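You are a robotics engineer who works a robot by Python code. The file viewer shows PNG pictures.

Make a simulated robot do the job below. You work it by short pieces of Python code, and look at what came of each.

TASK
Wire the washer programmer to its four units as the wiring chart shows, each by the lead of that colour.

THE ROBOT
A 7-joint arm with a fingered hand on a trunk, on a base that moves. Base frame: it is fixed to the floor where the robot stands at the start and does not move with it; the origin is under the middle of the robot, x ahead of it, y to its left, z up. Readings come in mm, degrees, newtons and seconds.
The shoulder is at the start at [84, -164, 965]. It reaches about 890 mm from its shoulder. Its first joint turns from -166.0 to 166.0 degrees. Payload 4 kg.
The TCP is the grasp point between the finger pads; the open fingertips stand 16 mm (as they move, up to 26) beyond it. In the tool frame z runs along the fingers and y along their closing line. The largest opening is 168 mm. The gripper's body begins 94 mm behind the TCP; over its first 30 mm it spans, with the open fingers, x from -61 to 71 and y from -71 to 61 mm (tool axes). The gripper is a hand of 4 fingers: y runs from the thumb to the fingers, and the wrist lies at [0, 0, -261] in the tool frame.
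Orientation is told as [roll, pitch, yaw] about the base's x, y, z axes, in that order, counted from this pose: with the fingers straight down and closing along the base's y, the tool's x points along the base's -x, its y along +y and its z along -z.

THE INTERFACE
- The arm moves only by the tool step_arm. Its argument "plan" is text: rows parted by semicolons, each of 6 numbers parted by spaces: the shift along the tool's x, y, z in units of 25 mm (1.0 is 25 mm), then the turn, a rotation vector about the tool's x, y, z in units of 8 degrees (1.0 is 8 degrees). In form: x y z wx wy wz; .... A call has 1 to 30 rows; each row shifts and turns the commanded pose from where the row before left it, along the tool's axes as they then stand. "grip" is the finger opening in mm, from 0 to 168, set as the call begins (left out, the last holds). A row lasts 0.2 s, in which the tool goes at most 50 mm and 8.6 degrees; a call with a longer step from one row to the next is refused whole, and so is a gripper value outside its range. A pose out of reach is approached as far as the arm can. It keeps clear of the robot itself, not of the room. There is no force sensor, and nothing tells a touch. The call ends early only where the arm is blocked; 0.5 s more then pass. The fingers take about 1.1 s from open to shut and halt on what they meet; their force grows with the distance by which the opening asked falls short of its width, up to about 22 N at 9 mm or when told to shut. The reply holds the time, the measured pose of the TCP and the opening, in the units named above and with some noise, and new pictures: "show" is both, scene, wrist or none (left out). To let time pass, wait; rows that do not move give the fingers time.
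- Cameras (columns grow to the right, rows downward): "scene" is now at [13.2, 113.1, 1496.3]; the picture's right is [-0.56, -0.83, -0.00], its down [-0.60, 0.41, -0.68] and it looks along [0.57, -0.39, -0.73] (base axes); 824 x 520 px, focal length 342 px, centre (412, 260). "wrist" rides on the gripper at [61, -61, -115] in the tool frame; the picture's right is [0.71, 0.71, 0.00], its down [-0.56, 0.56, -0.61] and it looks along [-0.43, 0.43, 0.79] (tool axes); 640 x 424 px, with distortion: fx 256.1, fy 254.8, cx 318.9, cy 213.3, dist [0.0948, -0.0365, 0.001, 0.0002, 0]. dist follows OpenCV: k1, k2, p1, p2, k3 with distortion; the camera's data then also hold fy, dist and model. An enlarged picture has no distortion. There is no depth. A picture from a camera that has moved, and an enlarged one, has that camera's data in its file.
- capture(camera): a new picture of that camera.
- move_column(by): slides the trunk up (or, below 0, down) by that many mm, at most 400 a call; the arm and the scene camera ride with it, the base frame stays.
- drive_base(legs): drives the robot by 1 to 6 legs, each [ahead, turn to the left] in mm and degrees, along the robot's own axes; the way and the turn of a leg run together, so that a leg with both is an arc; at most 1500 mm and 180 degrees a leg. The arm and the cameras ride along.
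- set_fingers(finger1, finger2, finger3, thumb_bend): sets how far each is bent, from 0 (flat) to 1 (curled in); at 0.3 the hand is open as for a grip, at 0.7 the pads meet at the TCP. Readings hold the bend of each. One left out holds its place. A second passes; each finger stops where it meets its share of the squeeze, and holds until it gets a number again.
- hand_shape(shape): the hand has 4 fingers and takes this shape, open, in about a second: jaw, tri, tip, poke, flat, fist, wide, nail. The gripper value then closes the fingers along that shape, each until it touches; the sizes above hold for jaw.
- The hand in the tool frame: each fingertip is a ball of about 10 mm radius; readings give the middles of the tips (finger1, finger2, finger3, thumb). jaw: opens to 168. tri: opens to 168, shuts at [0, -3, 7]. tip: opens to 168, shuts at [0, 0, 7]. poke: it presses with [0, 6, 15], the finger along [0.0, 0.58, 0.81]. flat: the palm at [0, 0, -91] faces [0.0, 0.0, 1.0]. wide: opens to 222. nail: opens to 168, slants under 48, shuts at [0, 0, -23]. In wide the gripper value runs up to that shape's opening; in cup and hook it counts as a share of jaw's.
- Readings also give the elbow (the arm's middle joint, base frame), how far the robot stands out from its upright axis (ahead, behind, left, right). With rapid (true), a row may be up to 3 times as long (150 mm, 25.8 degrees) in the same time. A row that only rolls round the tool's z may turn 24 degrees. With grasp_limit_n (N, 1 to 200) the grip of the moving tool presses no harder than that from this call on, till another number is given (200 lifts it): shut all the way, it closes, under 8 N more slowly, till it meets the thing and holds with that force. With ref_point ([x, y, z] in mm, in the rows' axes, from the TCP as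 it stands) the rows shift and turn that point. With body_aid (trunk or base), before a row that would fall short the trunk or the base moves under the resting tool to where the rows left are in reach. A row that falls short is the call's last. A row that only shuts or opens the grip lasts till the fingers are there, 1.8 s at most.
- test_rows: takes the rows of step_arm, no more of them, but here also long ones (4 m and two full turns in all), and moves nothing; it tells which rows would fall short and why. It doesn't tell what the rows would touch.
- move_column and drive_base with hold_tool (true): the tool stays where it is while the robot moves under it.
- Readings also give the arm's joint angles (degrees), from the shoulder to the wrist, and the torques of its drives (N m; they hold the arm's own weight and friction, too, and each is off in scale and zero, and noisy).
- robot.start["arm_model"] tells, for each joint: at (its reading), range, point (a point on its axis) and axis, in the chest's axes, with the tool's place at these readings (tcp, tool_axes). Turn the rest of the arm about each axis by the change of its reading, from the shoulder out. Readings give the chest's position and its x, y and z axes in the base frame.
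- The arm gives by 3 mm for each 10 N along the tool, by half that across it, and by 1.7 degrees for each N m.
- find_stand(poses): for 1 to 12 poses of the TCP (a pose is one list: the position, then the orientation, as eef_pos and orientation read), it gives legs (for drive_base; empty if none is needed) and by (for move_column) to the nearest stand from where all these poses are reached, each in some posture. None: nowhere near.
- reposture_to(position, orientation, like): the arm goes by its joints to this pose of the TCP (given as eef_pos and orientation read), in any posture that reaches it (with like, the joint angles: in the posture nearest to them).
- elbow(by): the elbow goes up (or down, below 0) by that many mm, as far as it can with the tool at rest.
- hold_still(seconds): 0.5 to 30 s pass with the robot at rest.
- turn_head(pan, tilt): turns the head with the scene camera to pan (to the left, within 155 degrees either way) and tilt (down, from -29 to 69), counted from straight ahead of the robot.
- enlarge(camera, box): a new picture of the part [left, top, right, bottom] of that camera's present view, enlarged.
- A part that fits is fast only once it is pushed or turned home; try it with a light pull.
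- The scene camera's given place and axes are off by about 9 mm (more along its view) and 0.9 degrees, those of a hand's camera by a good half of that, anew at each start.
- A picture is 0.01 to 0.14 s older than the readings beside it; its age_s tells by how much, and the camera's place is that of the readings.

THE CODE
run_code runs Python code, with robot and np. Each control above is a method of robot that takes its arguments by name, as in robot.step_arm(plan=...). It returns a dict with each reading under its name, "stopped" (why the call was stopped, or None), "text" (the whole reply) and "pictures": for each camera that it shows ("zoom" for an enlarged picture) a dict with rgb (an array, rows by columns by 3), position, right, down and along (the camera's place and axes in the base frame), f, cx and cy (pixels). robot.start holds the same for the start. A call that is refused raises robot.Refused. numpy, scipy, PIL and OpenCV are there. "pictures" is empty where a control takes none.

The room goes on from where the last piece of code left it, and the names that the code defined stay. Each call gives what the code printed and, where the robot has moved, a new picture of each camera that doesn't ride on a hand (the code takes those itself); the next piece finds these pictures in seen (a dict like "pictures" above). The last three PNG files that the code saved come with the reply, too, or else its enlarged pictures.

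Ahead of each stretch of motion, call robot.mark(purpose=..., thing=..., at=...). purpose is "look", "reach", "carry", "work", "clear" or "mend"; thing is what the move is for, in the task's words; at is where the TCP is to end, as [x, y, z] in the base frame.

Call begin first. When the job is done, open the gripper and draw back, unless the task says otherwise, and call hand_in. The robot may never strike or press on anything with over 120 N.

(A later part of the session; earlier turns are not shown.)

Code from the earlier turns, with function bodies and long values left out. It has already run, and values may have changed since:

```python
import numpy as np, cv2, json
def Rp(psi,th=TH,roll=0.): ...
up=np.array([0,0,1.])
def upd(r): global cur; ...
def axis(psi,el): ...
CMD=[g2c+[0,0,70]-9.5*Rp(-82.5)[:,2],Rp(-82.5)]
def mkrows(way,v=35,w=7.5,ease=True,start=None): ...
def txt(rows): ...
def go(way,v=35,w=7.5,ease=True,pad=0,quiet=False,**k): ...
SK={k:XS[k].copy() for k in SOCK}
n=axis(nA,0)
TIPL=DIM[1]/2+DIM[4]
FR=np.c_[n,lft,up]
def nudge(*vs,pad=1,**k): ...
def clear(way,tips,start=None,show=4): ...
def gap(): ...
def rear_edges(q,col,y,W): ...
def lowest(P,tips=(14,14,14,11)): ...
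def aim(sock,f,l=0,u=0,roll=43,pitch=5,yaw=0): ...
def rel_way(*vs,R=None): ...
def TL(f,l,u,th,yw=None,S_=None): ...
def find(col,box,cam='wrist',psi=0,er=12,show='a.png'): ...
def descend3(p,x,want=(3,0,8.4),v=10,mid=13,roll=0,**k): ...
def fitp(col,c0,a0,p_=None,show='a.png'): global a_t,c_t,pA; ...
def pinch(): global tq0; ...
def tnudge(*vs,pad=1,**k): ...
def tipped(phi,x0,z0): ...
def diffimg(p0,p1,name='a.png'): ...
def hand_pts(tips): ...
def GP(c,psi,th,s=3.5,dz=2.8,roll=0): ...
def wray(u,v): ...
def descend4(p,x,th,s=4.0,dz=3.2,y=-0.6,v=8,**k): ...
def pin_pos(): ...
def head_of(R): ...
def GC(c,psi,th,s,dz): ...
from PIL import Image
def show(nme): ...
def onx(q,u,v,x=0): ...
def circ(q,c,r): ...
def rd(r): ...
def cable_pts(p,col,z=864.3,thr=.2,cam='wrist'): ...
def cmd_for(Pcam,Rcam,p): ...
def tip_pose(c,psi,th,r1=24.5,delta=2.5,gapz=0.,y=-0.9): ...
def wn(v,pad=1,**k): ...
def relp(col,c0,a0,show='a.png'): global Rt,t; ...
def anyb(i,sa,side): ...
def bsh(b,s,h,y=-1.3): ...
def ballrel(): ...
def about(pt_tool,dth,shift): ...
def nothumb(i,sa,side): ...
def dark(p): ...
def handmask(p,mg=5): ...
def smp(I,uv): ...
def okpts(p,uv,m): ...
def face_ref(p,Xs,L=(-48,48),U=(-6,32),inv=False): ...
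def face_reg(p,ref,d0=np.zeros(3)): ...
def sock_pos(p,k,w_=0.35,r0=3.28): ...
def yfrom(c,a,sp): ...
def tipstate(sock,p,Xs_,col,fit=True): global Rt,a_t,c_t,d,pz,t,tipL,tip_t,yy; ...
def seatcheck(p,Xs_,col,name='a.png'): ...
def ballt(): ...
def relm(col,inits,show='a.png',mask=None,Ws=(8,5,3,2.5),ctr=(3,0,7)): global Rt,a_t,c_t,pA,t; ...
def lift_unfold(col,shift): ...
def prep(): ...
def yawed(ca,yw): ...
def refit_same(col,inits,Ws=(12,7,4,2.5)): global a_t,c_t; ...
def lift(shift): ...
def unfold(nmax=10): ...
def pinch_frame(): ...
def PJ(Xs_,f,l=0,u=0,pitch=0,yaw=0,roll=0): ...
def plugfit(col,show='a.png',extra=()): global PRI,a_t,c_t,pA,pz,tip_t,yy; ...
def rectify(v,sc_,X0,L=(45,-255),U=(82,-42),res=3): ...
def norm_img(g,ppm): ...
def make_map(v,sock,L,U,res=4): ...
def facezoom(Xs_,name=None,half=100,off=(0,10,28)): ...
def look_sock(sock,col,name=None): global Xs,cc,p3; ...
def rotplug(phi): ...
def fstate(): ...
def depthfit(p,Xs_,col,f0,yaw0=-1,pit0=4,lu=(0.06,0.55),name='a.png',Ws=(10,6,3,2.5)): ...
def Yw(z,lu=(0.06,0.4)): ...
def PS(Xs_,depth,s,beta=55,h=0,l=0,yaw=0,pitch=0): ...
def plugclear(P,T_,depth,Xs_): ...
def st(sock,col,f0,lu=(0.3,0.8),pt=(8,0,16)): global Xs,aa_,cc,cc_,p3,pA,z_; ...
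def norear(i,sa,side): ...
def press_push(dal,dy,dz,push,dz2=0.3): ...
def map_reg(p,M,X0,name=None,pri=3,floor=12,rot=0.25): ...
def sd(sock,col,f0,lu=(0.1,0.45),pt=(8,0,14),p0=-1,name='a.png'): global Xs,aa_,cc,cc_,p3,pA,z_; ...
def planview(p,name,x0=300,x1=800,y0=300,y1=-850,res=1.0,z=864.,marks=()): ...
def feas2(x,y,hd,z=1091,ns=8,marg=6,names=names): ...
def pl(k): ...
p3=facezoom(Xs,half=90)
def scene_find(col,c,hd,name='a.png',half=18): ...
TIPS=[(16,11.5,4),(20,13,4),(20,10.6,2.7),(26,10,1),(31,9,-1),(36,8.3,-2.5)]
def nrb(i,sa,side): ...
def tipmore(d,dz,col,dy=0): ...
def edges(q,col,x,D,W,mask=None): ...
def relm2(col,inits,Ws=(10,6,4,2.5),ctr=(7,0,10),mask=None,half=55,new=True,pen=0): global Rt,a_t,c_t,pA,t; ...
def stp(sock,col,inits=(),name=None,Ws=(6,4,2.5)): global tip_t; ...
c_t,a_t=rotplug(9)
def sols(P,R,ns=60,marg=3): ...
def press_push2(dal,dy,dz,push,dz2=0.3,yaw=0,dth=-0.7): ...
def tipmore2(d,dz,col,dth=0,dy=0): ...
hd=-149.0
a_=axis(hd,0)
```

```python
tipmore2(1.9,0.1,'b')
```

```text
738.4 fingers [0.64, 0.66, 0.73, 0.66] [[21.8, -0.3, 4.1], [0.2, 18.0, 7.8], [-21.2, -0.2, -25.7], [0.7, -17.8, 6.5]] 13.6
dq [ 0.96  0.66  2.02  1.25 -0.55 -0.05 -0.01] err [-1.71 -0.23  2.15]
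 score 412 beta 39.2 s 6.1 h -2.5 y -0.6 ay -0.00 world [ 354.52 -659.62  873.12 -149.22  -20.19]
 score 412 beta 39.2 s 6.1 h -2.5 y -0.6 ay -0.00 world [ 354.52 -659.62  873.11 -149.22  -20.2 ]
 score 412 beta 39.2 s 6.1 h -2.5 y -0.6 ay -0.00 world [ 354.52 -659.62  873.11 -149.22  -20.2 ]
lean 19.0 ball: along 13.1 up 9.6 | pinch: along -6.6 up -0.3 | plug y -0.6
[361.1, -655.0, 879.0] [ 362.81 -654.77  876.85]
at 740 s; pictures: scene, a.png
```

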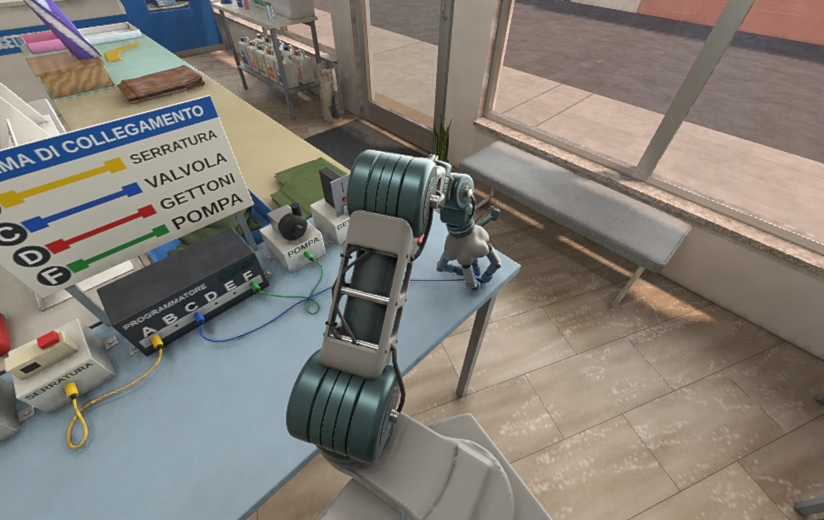

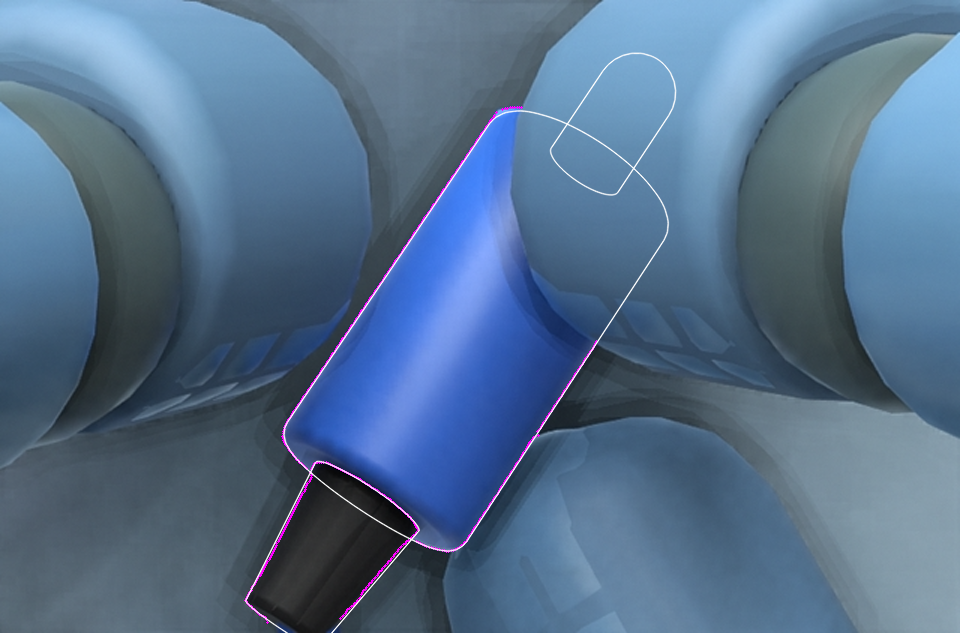

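```python
pinch(); rd(cur)
robot.mark(purpose='carry',thing='second blue plug to VALVOLA',at=[float(v) for v in SK['V']-25*n])
if gap()<30.5 and abs(cur['fingertips'][1][1]+cur['fingertips'][3][1])<6:
    lift([0,10,26]); print(gap())
relm2('b',[yawed(bsh(b,s,h,y),yw) for b,s,h in ((41,6,-1.5),(45,5.5,-2.5)) for y,yw in ((0.3,0),(1.5,-3),(0.5,5))],Ws=(10,6,3,2.5),ctr=(4,0,7),mask=nrb)
```

```text
bend [0.64, 0.67, 0.73, 0.69] [ 0.  16.   7.2] [ -0.1 -14.    7.7] dist 30.0 dq [-0.51  0.    0.59  0.98 -0.02  0.4  -0.03] None
744.2 [-0.1, 15.3, 6.7] [-0.1, -14.0, 7.7] 29.3
744.2 fingers [0.64, 0.67, 0.73, 0.69] [[23.7, 0.0, 5.6], [-0.1, 15.3, 6.7], [-21.2, -0.2, -25.7], [-0.1, -14.0, 7.7]] 12.0
745.5 fingers [0.64, 0.67, 0.73, 0.69] [[23.7, 0.0, 5.6], [-0.2, 14.2, 6.0], [-21.2, -0.2, -25.7], [0.3, -15.2, 7.8]] 12.4
29.459293949448277
 score 397 beta 42.5 s 6.0 h -1.7 y -0.3 ay 0.06 world [ 354.07 -649.5   897.15 -153.29  -23.52]
 score 396 beta 42.4 s 6.0 h -1.7 y -0.4 ay 0.06 world [ 354.07 -649.53  897.19 -153.25  -23.44]
 score 396 beta 42.4 s 6.0 h -1.7 y -0.4 ay 0.06 world [ 354.07 -649.52  897.18 -153.26  -23.45]
at 746 s; pictures: scene, a.png
```

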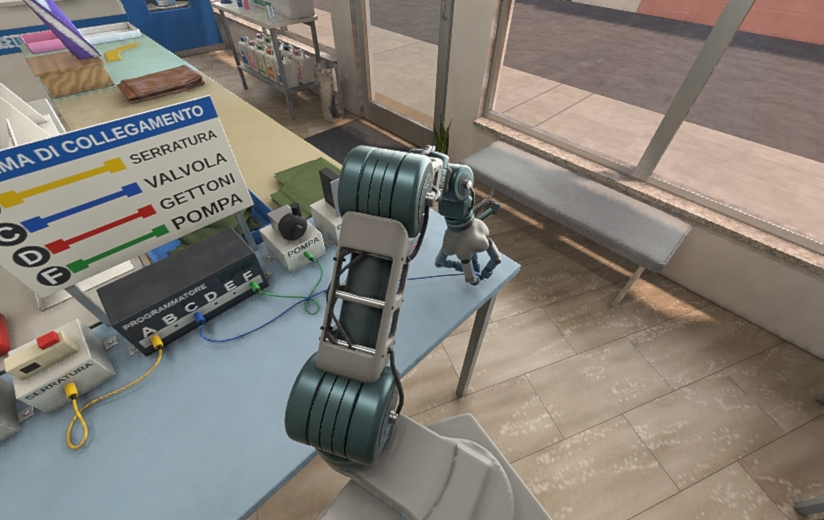

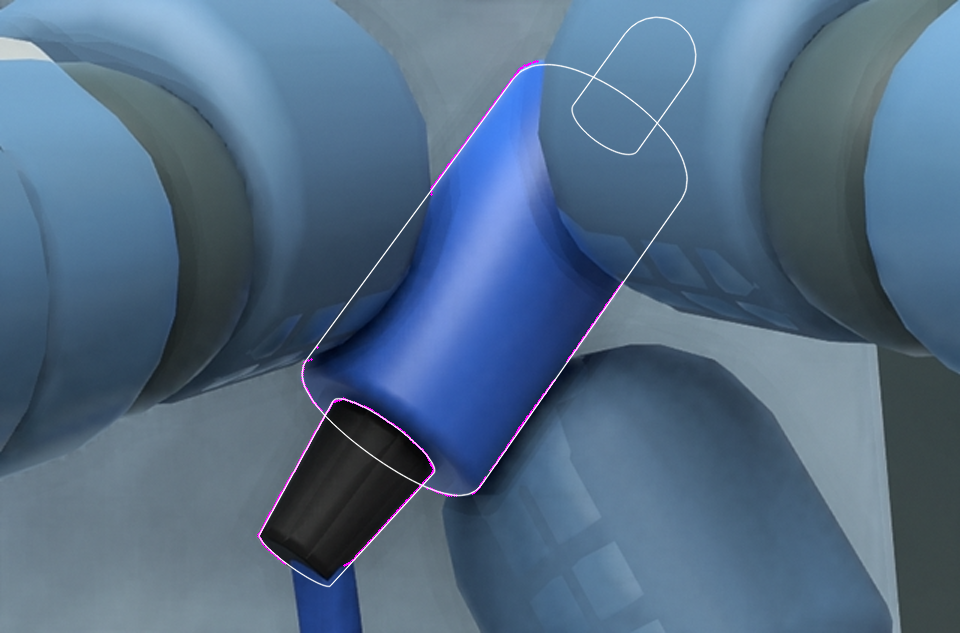

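```python
tip_t=c_t+TIPL*a_t; Xs=SK['V'].copy(); print(tip_t,CMD[0])
Wend=PJ(Xs,-24,0,2,pitch=-2)
way=[(np.array([362.,-520,912]),Rp(-138,20)),(np.array([385.,-360,935]),Rp(-112,23)),(np.array([425.,-170,985]),Rp(-78,28)),(np.array([505.,20,1005]),Rp(-42,35)),(np.array([620.,170,975]),Rp(-16,41)),(Wend[0]-35*n+14*up,Wend[1]),Wend]
rows,ps=mkrows(way,v=28,w=6); print(len(rows))
rows_,_=mkrows(way,v=48,w=8.4); print(len(rows_),robot.test_rows(plan=txt(rows_[:30]))['text']); clear(way,(23,15,-1,15)); print(Wend)
```

```text
[21.94  0.99 24.83] [ 362.81 -644.77  902.85]
39
23 every row is in reach
fingertips at the last pose, as now bent (base frame): [[756.0, 225.0, 915.0], [739.0, 212.0, 898.0], [702.0, 228.0, 907.0], [742.0, 242.0, 898.0]]
clear: [(25.8, 'table', 'f2tip', 0.01), (26.3, 'V', 'f1tip', 1.0), (28.9, 'V', 'f1', 1.0), (38.4, 'table', 'f2', 1.0)]
(array([731.21, 228.86, 905.15]), array([[ 0.71, -0.04,  0.7 ],
       [-0.06, -1.  ,  0.01],
       [ 0.7 , -0.04, -0.71]]))
at 746 s; pictures: scene
```

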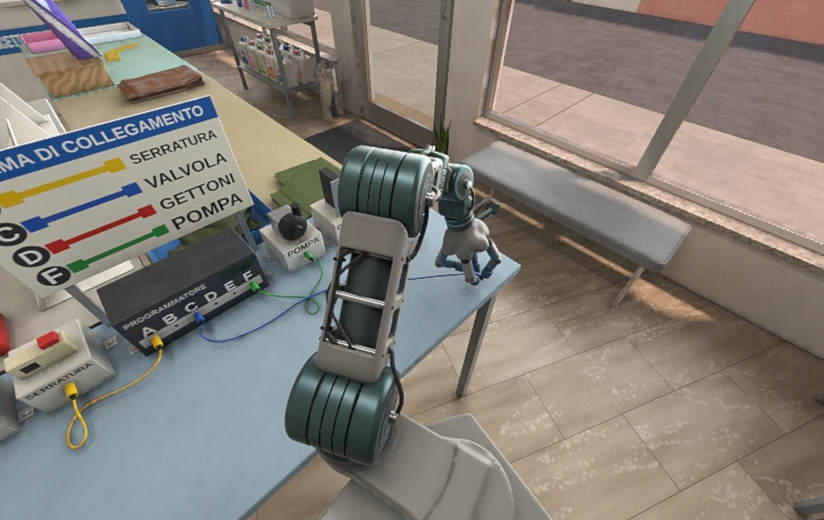

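```python
go(way[:4],v=28,w=6,pad=0); rd(cur); print(gap())
relm2('b',[(c_t,a_t)]+[yawed((c_t,a_t),yw) for yw in (-6,6)],Ws=(10,6,3,2.5),ctr=(4,0,7),mask=nrb,pen=3)
sc_=robot.capture(camera='scene')['pictures']['scene']
planview(sc_,'b.png',x0=250,x1=800,y0=100,y1=-850,res=1.2)
```

```text
t 751.3 err [ 4.6 -0.3 -0.8] [-0.23  0.61 -0.3 ] q [-104.6, 44.5, 12.0, 113.4, 49.1, 41.1, 139.1] 
 bend [0.64, 0.68, 0.73, 0.69] tips [-0.2, 14.2, 6.0] [0.3, -15.2, 7.8] chest z 1090.4
751.3 fingers [0.64, 0.68, 0.73, 0.69] [[23.7, 0.0, 5.6], [-0.2, 14.2, 6.0], [-21.2, -0.2, -25.7], [0.3, -15.2, 7.8]] 12.3
29.459293949448277
 score 285 beta 42.2 s 6.1 h -1.8 y -0.5 ay 0.07 world [ 517.25   12.32 1000.32  -46.66   -7.28]
 score 285 beta 42.2 s 6.1 h -1.8 y -0.5 ay 0.07 world [ 517.25   12.32 1000.32  -46.69   -7.34]
 score 120 beta 38.0 s 7.1 h 0.5 y 0.5 ay 0.02 world [517.17  10.99 998.44 -43.73  -3.11]
at 751 s; pictures: scene, a.png, b.png
```

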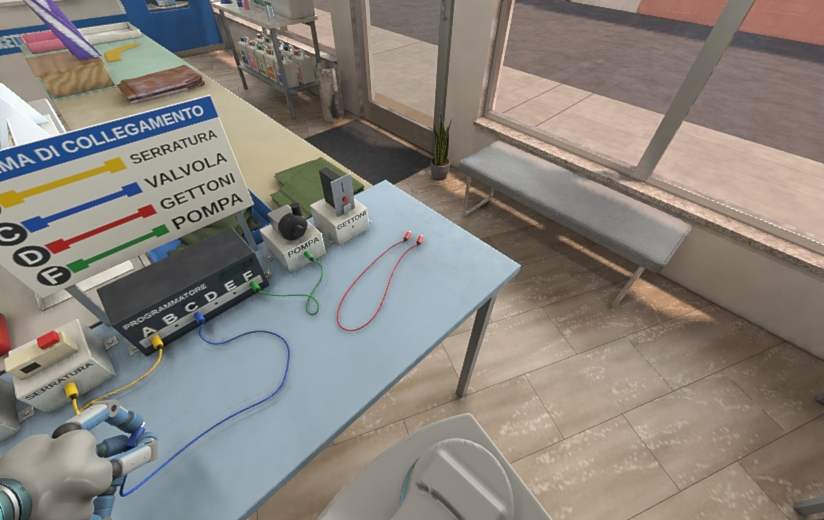

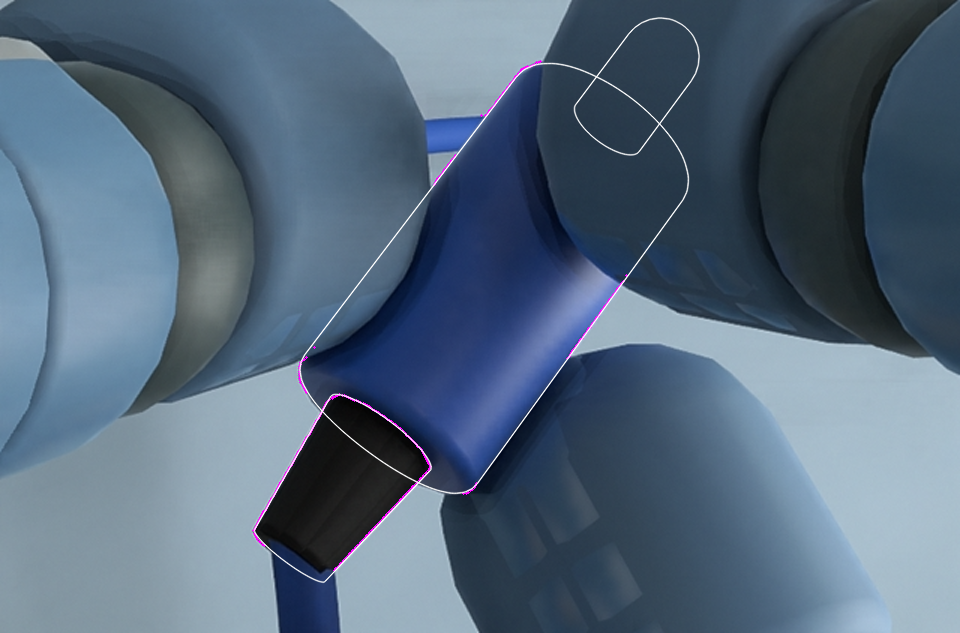

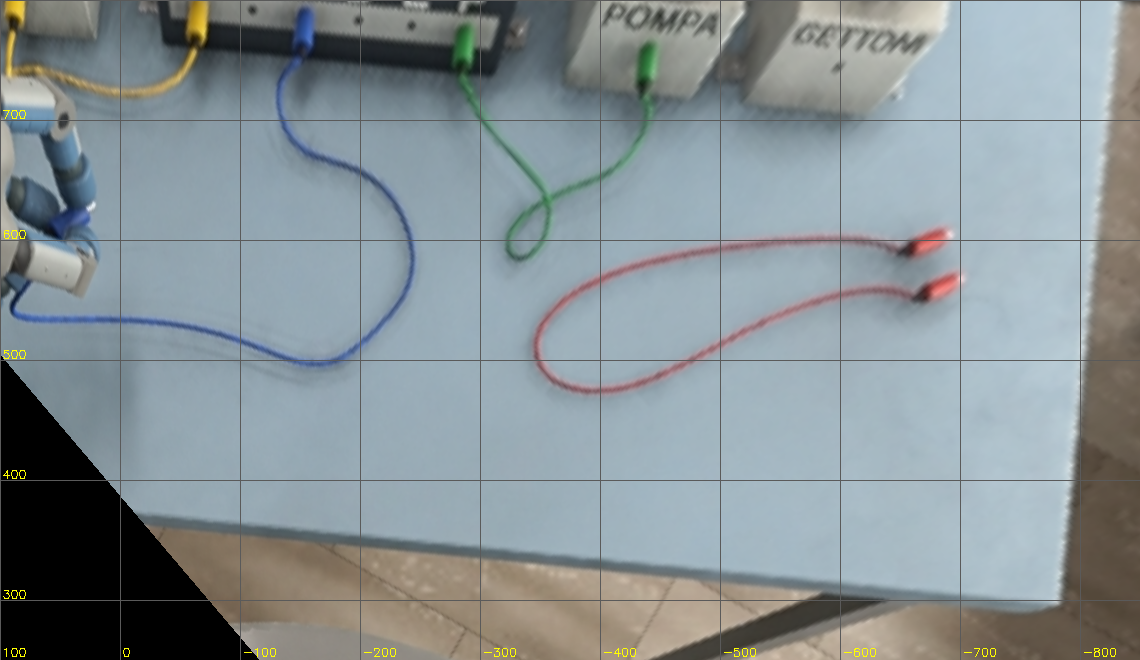

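```python
tip_t=c_t+TIPL*a_t; Wend=PJ(Xs,-24,0,2,pitch=-2)
way=[(np.array([620.,170,975]),Rp(-16,41)),(Wend[0]-35*n+14*up,Wend[1]),Wend]
go(way,v=26,w=6,pad=1); rd(cur); print(gap())
stp('V','b',name='b.png')
```

```text
t 754.9 err [ 4.5  -3.35 -3.97] [ 0.16  0.42 -0.29] q [-84.3, 25.1, 51.3, 75.5, 29.2, 15.7, 118.5] 
 bend [0.64, 0.68, 0.73, 0.69] tips [-0.2, 14.2, 6.0] [0.3, -15.2, 7.8] chest z 1090.2
754.9 fingers [0.64, 0.68, 0.73, 0.69] [[22.1, -0.2, 6.6], [-0.2, 14.2, 6.0], [-21.2, -0.2, -25.7], [0.3, -15.2, 7.8]] 11.7
29.459293949448277
 score 312 beta 44.6 s 6.1 h -1.3 y -0.4 ay 0.05 world [747.36 223.8  898.46  -4.59  -0.73]
 score 310 beta 44.6 s 6.1 h -1.3 y -0.4 ay 0.05 world [747.36 223.8  898.46  -4.59  -0.74]
map reg n 3229 corr 0.986 d [-0.27  1.34  1.49] rot [ 0.15  0.13 -0.17]
PIN TIP rel V [-17.99  -5.59  -4.18] yaw 1.0 nose-down 0.7  hand [-51.09  -7.31  -0.16]
fingers rel socket [array([-30.6,  -6.2,  10.5]), array([-46.1, -21. ,  -5.2]), array([-84.1,  -9.6,   3.6]), array([-46.5,   8.5,  -4.9])] {'f2': 25.5, 'f3': 16.4, 'th': 26.7, 'wrist': 94.5}
[[22.1, -0.2, 6.6], [-0.2, 14.2, 6.0], [-21.2, -0.2, -25.7], [0.3, -15.2, 7.8]]
at 755 s; pictures: scene, a.png, b.png
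```

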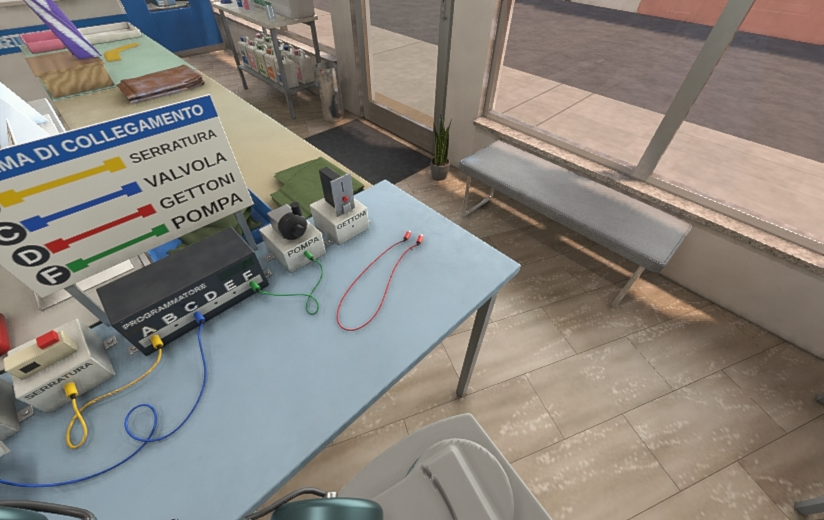

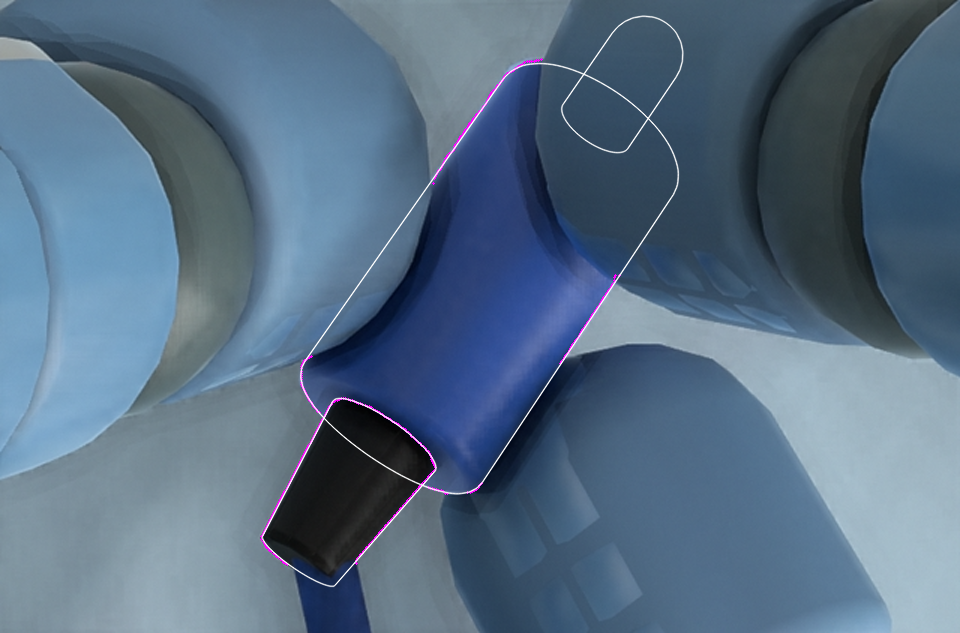

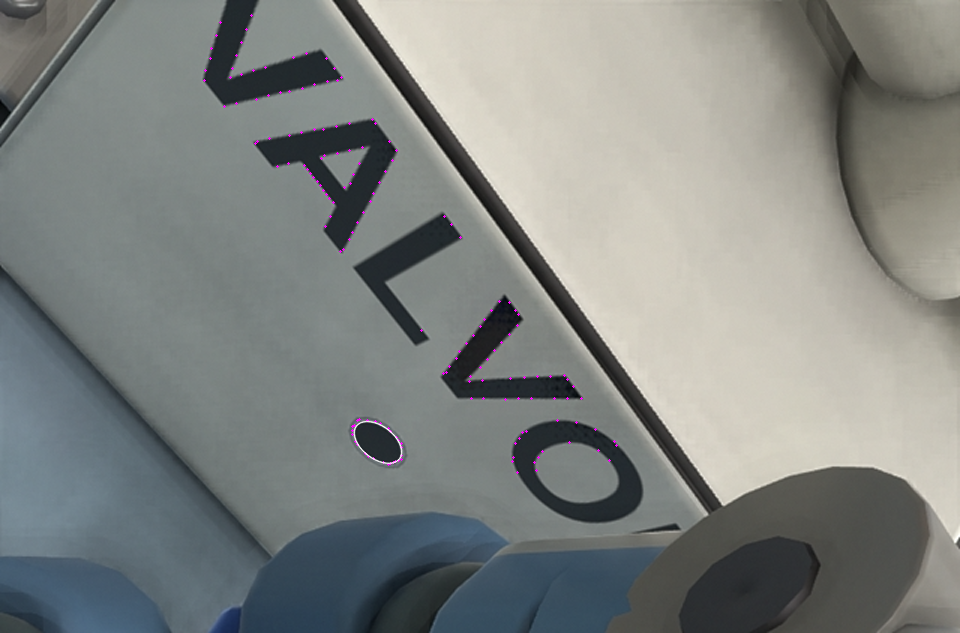

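```python
robot.mark(purpose='work',thing='blue lead plug into the VALVOLA socket',at=[float(v) for v in Xs-26*n+4*up])
go([cmd_for(*PJ(Xs,-3.0,0.05,0.3,pitch=-2),p3)],v=5,pad=1)
stp('V','b',name='b.png')
```

```text
t 756.2 err [ 3.96 -2.59 -1.96] [-0.2   0.48 -0.32] q [-83.3, 23.0, 54.6, 70.4, 32.3, 15.5, 117.9] 
 bend [0.64, 0.68, 0.73, 0.69] tips [-0.2, 14.2, 6.0] [0.3, -15.2, 7.8] chest z 1090.2
 score 322 beta 44.7 s 6.0 h -1.5 y -0.5 ay 0.05 world [761.83 229.7  901.95  -5.22   1.86]
 score 322 beta 44.7 s 6.0 h -1.5 y -0.5 ay 0.05 world [761.83 229.7  901.95  -5.22   1.85]
map reg n 2220 corr 0.972 d [ 0.25  0.73 -0.81] rot [ 0.23 -0.08  0.05]
PIN TIP rel V [-4.42  0.71  1.13] yaw 0.3 nose-down -1.9  hand [-37.64  -0.68   3.52]
fingers rel socket [array([-17.7,   0.3,  15.1]), array([-32.6, -14.4,  -1.3]), array([-70.8,  -2.5,   5.7]), array([-32.7,  15. ,  -1. ])] {'f2': 28.8, 'f3': 19.1, 'th': 29.7, 'wrist': 93.2}
[[22.1, -0.2, 6.6], [-0.2, 14.2, 6.0], [-21.2, -0.2, -25.7], [0.3, -15.2, 7.8]]
at 756 s; pictures: scene, a.png, b.png
```

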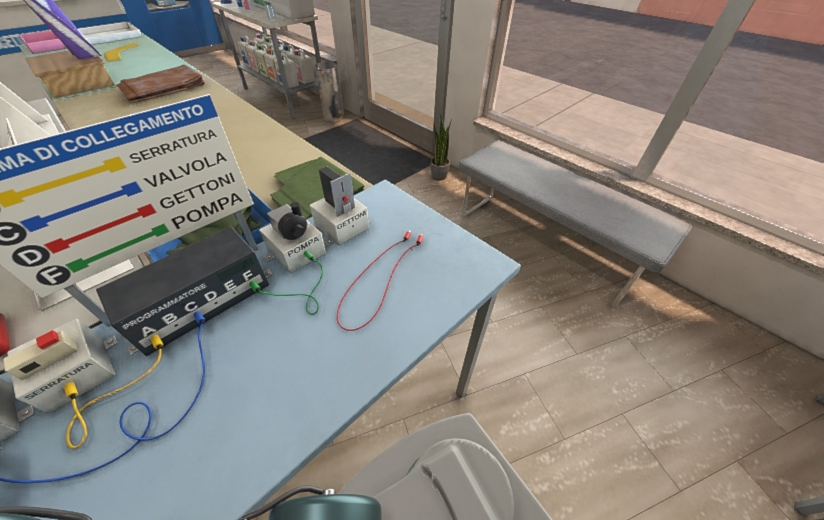

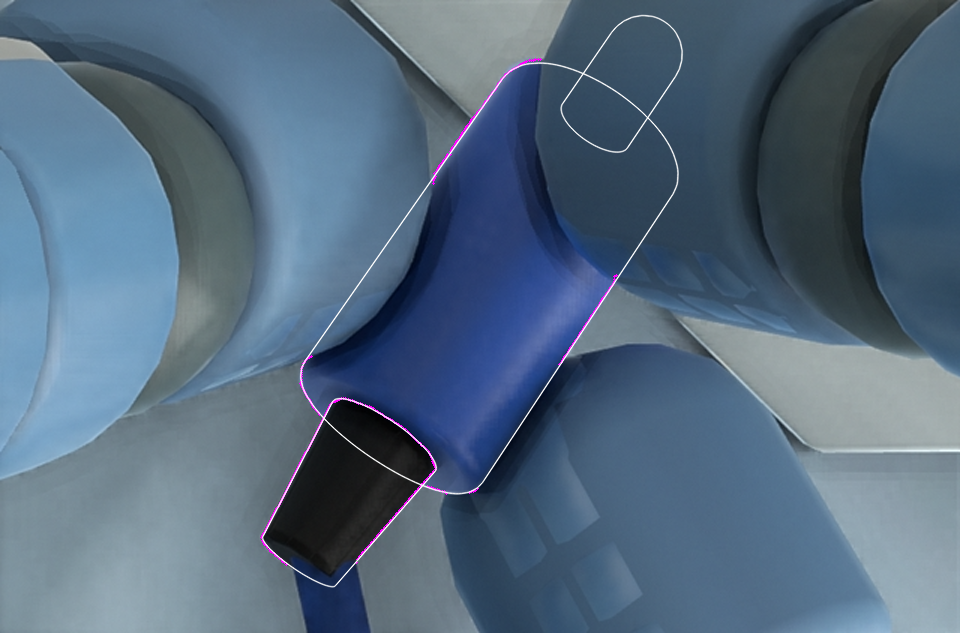

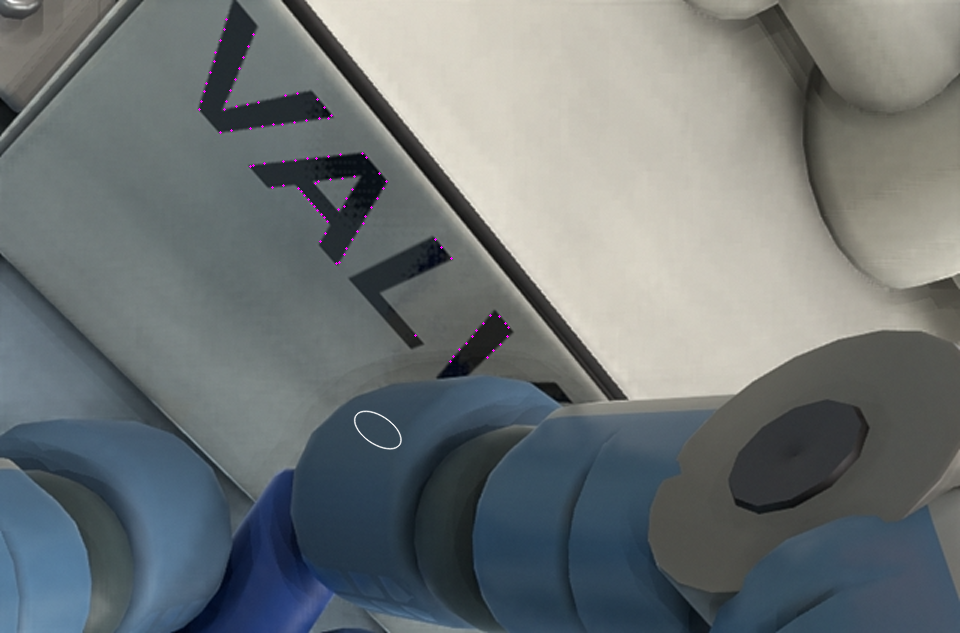

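```python
tq0=np.array(cur['joint torques']); dl,du=0.05-tipL[1],0.3-tipL[2]
r=nudge([1.8,dl*1.2,du*1.2],[2.2,0,0],[2.1,0,0],[1.9,0,0],pad=1)
stp('V','b',name='b.png')
```

```text
t 757.6 None err [ 3.5  -1.1  -2.87] tips [-0.2, 14.2, 6.0] [0.3, -15.2, 7.8] dq [ 1.16  0.41 -0.67 -0.92  0.19 -0.42  0.  ]
 score 335 beta 46.8 s 4.7 h -1.2 y -0.4 ay 0.07 world [768.07 227.8  901.99  -6.53  -0.38]
 score 227 beta 49.4 s 4.9 h -1.8 y -0.5 ay 0.09 world [768.35 227.94 902.37  -7.65  -3.  ]
map reg n 1951 corr 0.933 d [ 0.44 -0.6   1.03] rot [ 0.2  -0.08  0.02]
PIN TIP rel V [ 1.55 -0.49 -0.73] yaw -1.0 nose-down 0.4  hand [-30.39  -1.17   3.05]
fingers rel socket [array([-10.4,  -0.3,  14.6]), array([-25.4, -14.9,  -1.7]), array([-63.6,  -2.9,   5.3]), array([-25.4,  14.5,  -1.5])] {'f2': 29.3, 'f3': 19.6, 'th': 30.2, 'wrist': 94.0}
[[22.1, -0.2, 6.6], [-0.2, 14.2, 6.0], [-21.2, -0.2, -25.7], [0.3, -15.2, 7.8]]
at 758 s; pictures: scene, a.png, b.png
```

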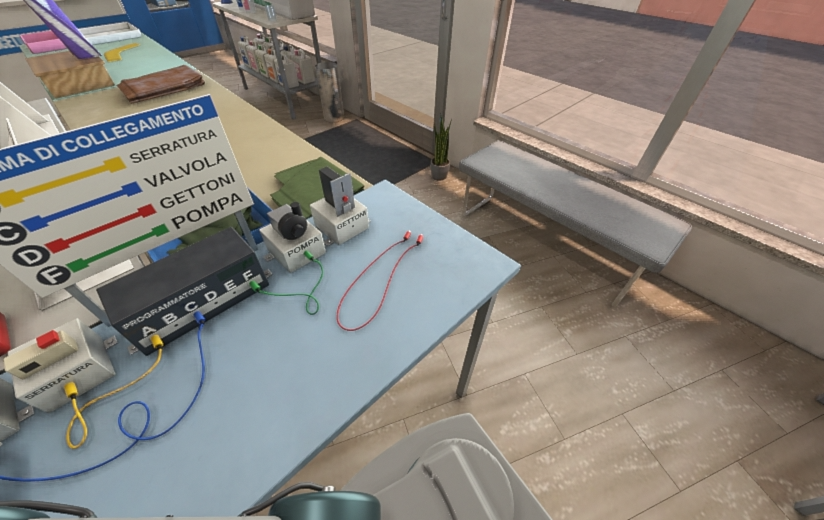

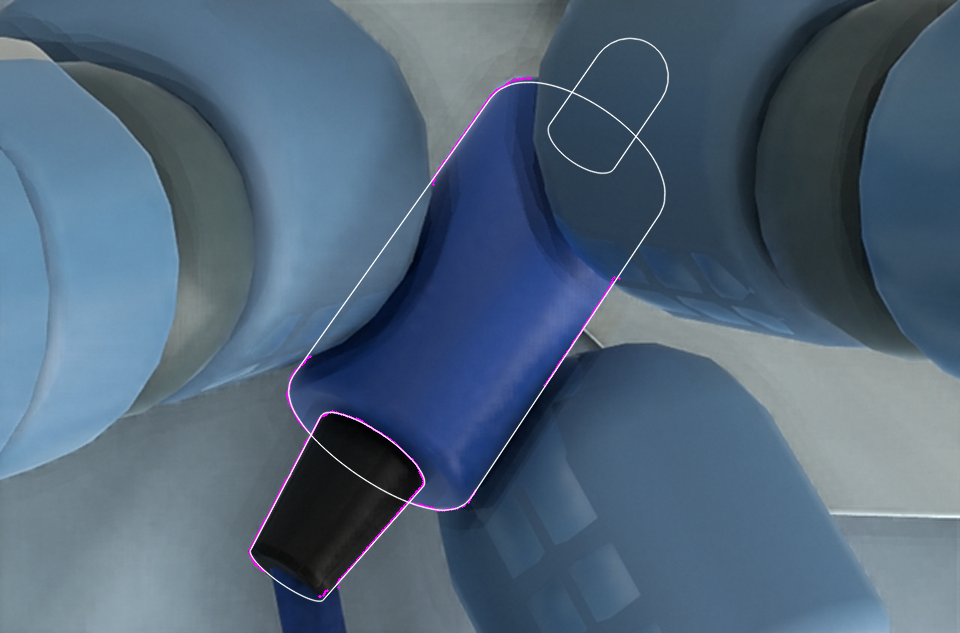

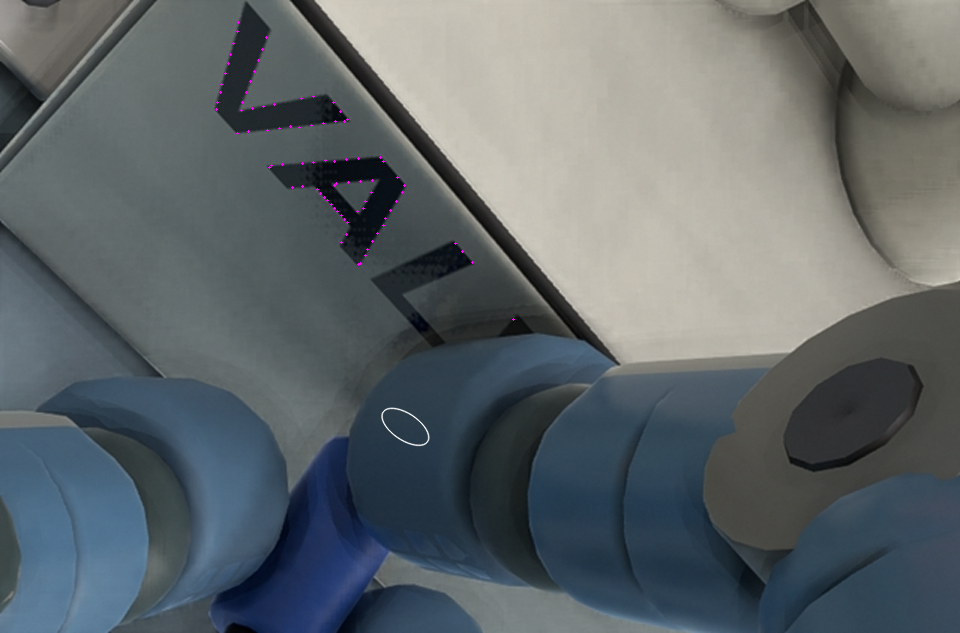

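```python
c0_,a0_=c_t.copy(),a_t.copy(); tl=tipL.copy()
c_t,a_t=rotplug(7); tip_t=c_t+TIPL*a_t
P=PJ(Xs,tl[0]+1.0,0.1,0.4,pitch=0); print(lowest(P,(22,15,21,15)),np.degrees(np.arccos(-P[1][2,2])))
W_=cmd_for(*P,p3)
r=go([W_],v=2,w=3.2,pad=1,quiet=True,grasp_limit_n=200); print('dq',np.array(r['joint torques'])-tq0, 'err',FR.T@(np.array(r['eef_pos'])-CMD[0]))
stp('V','b',[(c_t-2*a_t,a_t),((c_t+c0_)/2,(a_t+a0_)/np.linalg.norm(a_t+a0_))],Ws=(10,6,4,2.5),name='b.png')
```

```text
{'f2': 30.2, 'f3': 11.9, 'th': 31.3, 'wrist': 81.8} 54.00692159935709
dq [-0.2   0.6  -0.49 -0.13  0.22 -0.39  0.03] err [ 3.43 -3.08 -2.54]
 score 323 beta 55.9 s 3.4 h -1.0 y -0.4 ay 0.11 world [768.   229.32 902.13  -7.12  -1.95]
 score 322 beta 55.9 s 3.4 h -1.0 y -0.4 ay 0.11 world [768.   229.32 902.13  -7.13  -1.95]
 score 322 beta 55.9 s 3.4 h -1.0 y -0.4 ay 0.11 world [768.   229.32 902.13  -7.13  -1.95]
map reg n 1948 corr 0.954 d [-0.6   0.83 -1.23] rot [ 0.09 -0.17  0.2 ]
PIN TIP rel V [ 1.91 -0.05  0.03] yaw -1.6 nose-down 2.0  hand [-29.29  -0.68   3.93]
fingers rel socket [array([-11. ,   0.4,  18. ]), array([-23.5, -14.3,  -0.3]), array([-62.5,  -2.9,   1.8]), array([-24. ,  15.1,   0.2])] {'f2': 29.6, 'f3': 13.8, 'th': 30.6, 'wrist': 80.9}
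[[22.1, -0.2, 6.6], [-0.2, 14.2, 6.0], [-21.2, -0.2, -25.7], [0.3, -15.2, 7.8]]
at 759 s; pictures: scene, a.png, b.png
```

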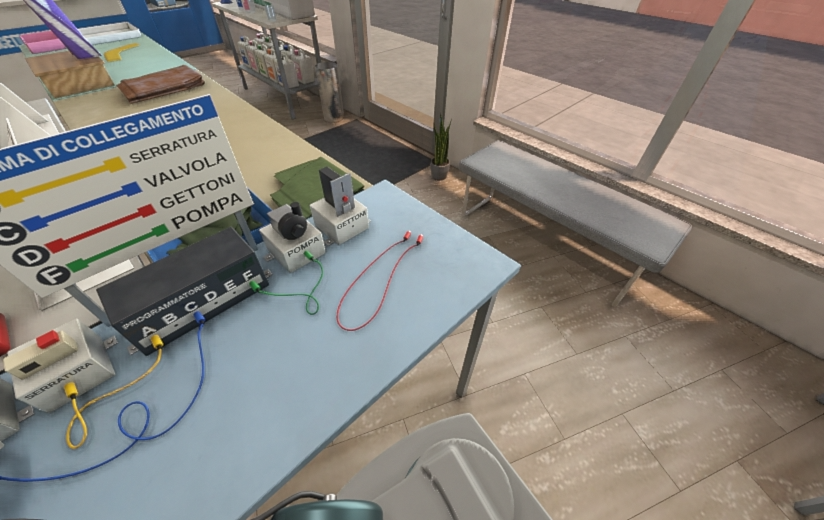

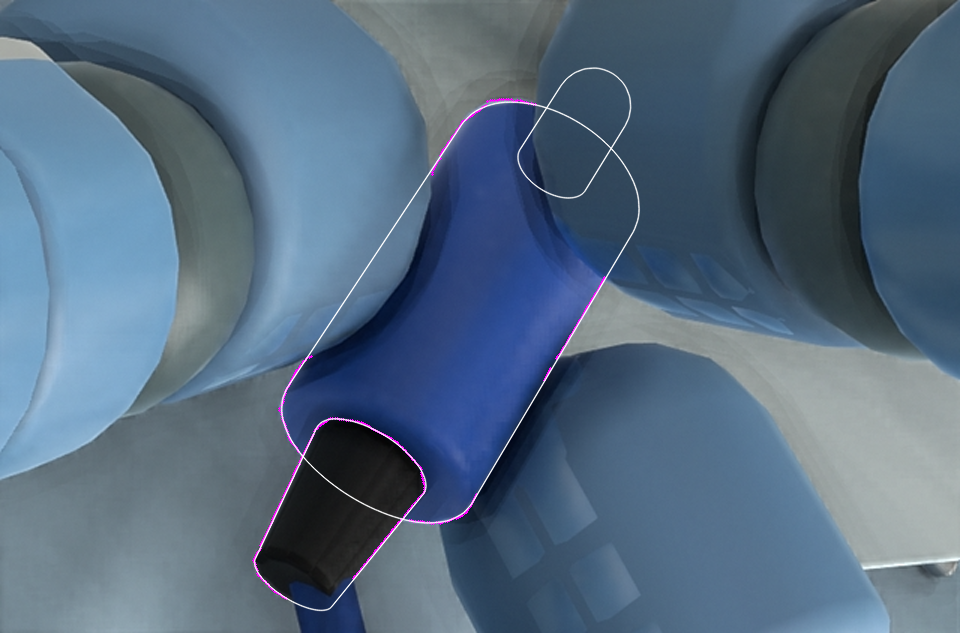

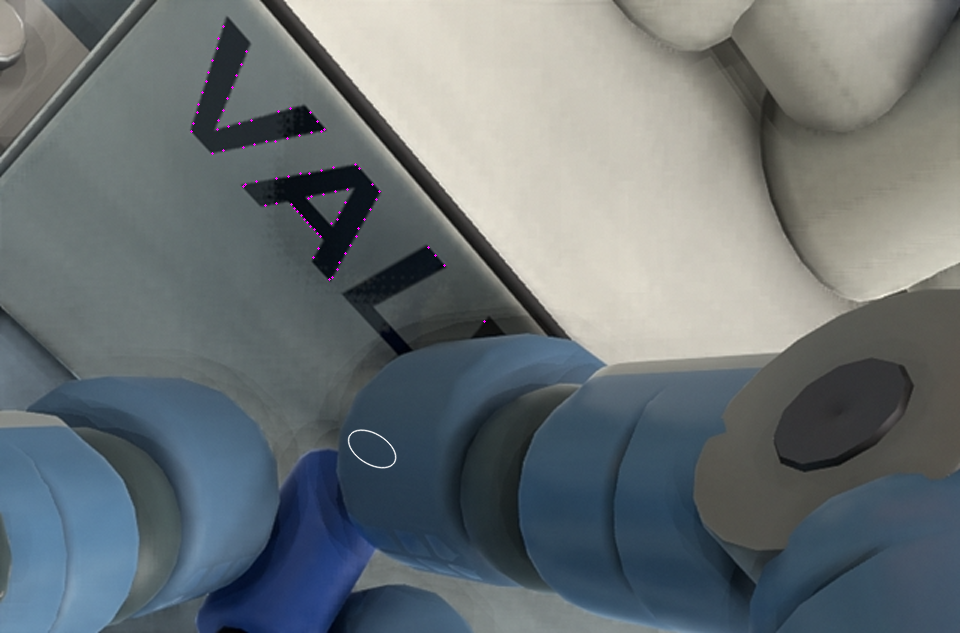

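```python
r=upd(robot.set_fingers(finger1=0.662)); rd(r)
tq0=np.array(cur['joint torques'])
r=nudge([8.5,-0.2,0.2],pad=0); rd(r)
sd('V','b',3.6,pt=(0,0,3),p0=1)
```

```text
759.7 fingers [0.66, 0.68, 0.73, 0.69] [[17.6, -0.1, 6.8], [-0.2, 14.2, 6.0], [-21.2, -0.2, -25.7], [0.3, -15.2, 7.8]] 8.5
t 760.4 None err [ 3.25 -1.67 -3.74] tips [-0.2, 14.2, 6.0] [0.3, -15.2, 7.8] dq [ 1.38  0.37 -0.59 -0.41  0.13 -0.38 -0.01]
760.4 fingers [0.68, 0.68, 0.73, 0.69] [[15.5, -0.2, 6.2], [-0.2, 14.2, 6.0], [-21.2, -0.2, -25.7], [0.3, -15.2, 7.8]] 6.4
map reg n 1884 corr 0.967 d [-1.18 -0.74 -0.62] rot [ 0.12 -0.1  -0.01]
fingers rel socket [array([-7.8,  0. , 11.7]), array([-16.1, -14.6,  -1.5]), array([-55.1,  -3.2,   0.6]), array([-16.6,  14.9,  -1. ])] {'f2': 27.8, 'f3': 11.9, 'th': 28.8, 'wrist': 79.0}
score 104 depth 3.19 yaw 2.4 nose-down -20.8 [ 0.02 -0.01] in tool [-5.72  0.53  9.44] [0.83 0.02 0.55] hand [-21.89  -0.92   2.73]
dq [ 1.38  0.37 -0.59 -0.41  0.13 -0.38 -0.01] err [ 3.25 -1.67 -3.74]
at 760 s; pictures: scene, a.png
```

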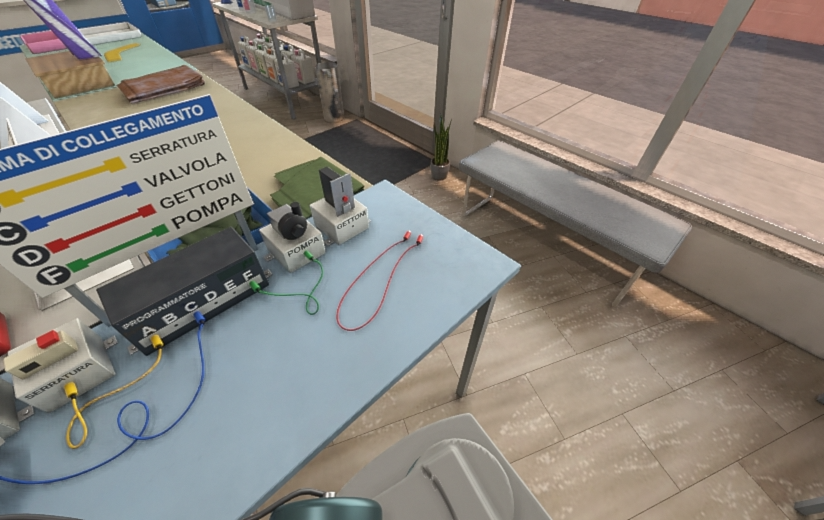

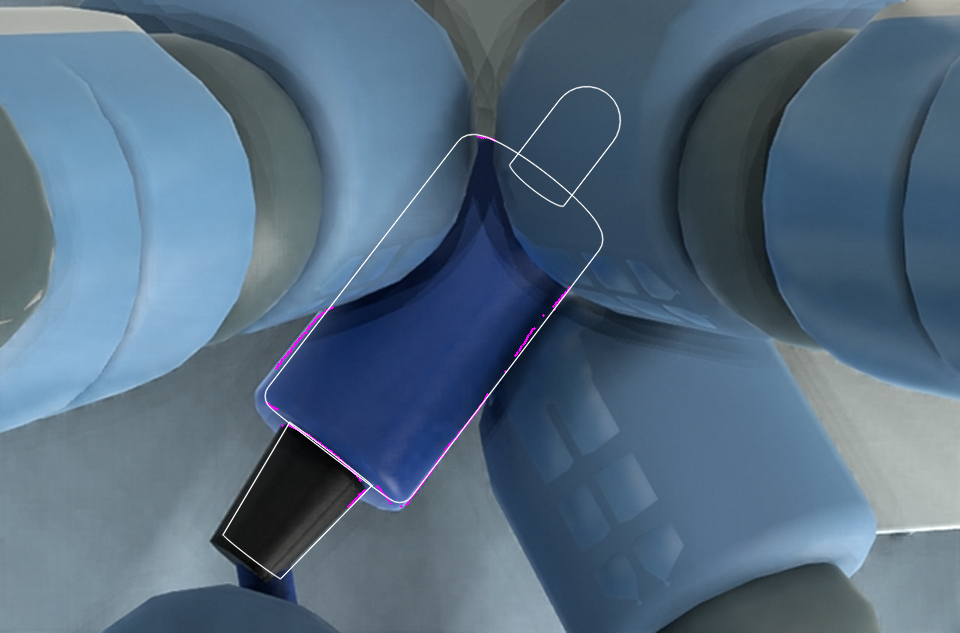

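```python
relm2('b',[yawed(bsh(b,s,h,y),yw) for b in (30,37,44) for s,h in ((-3,2),(-3,5),(-4,0)) for y,yw in ((0,0),(0,4))],Ws=(12,7,4,2.5),ctr=(0,0,3),half=62,mask=nrb); tip_t=c_t+TIPL*a_t
tipstate('V',p3,Xs,'b',fit=False)
w=robot.capture(camera='wrist')['pictures']['wrist']; Image.fromarray(np.asarray(w['rgb']).astype(np.uint8)).resize((1280,848)).save('b.png')
```

```text
score 261 beta 42.0 s -4.0 h 2.3 y -1.3 ay 0.09 world [767.31 228.9  896.36  -6.86  11.95]
 score 261 beta 42.0 s -4.0 h 2.3 y -1.3 ay 0.09 world [767.31 228.9  896.36  -6.86  11.95]
 score 260 beta 42.0 s -4.0 h 2.2 y -1.3 ay 0.09 world [767.3  228.91 896.38  -6.86  11.95]
PIN TIP rel V [1.98 0.32 0.24] yaw -1.3 nose-down -12.0  hand [-21.89  -0.92   2.73]
at 760 s; pictures: a.png, b.png
```

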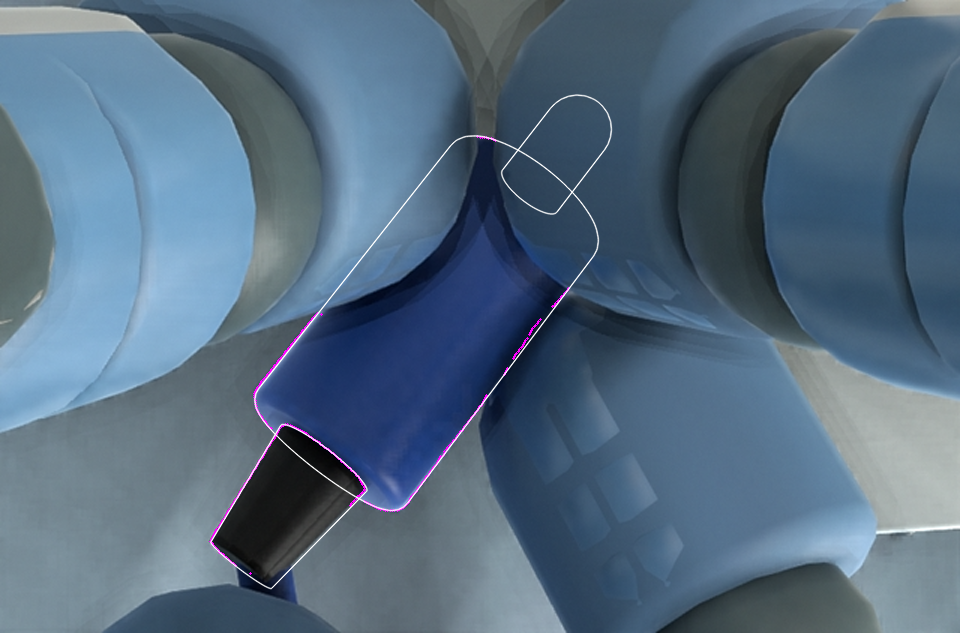

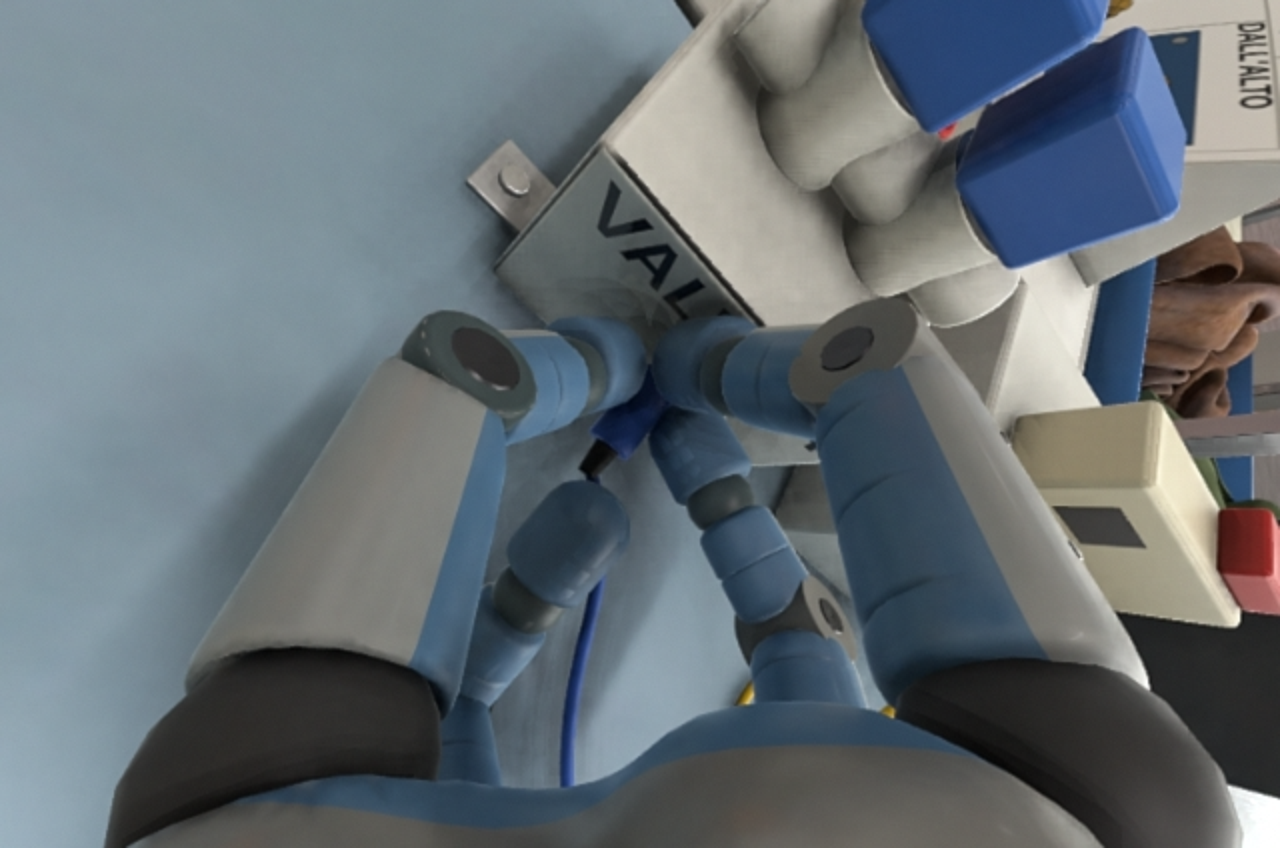

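```python
robot.mark(purpose='mend',thing='second blue plug slid in the pinch; set it down to grip anew',at=[675.,225.,880.])
r=nudge([-2.5,0,1.0],[-3.5,0,1.2],[-6,0,0.3],[-8,0,-1],pad=0); rd(r); print(gap())
relm2('b',[(c_t,a_t)]+[yawed(bsh(b,s,h,-1),4) for b in (35,48,56) for s,h in ((-4,2.3),(-4,4.5))],Ws=(12,7,4,2.5),ctr=(0,0,3),half=62,mask=nrb)
w=robot.capture(camera='wrist')['pictures']['wrist']; Image.fromarray(np.asarray(w['rgb']).astype(np.uint8)).resize((1280,848)).save('b.png')
```

```text
t 761.9 None err [ 4.06 -1.63 -2.54] tips [-0.2, 14.2, 6.0] [0.3, -14.4, 9.0] dq [-0.83 -0.51  0.22  0.08  0.22  0.15  0.06]
761.9 fingers [0.67, 0.68, 0.73, 0.7] [[15.5, 0.0, 6.1], [-0.2, 14.2, 6.0], [-21.2, -0.2, -25.7], [0.3, -14.4, 9.0]] 6.4
28.76125866508627
 score 245 beta 41.7 s -3.1 h 3.0 y -0.5 ay 0.07 world [749.98 232.01 898.19  -5.92  12.31]
 score 244 beta 41.7 s -3.1 h 3.0 y -0.5 ay 0.07 world [749.98 232.01 898.18  -5.91  12.3 ]
 score 244 beta 41.7 s -3.1 h 3.0 y -0.5 ay 0.07 world [749.98 232.01 898.18  -5.91  12.3 ]
at 762 s; pictures: scene, a.png, b.png
```

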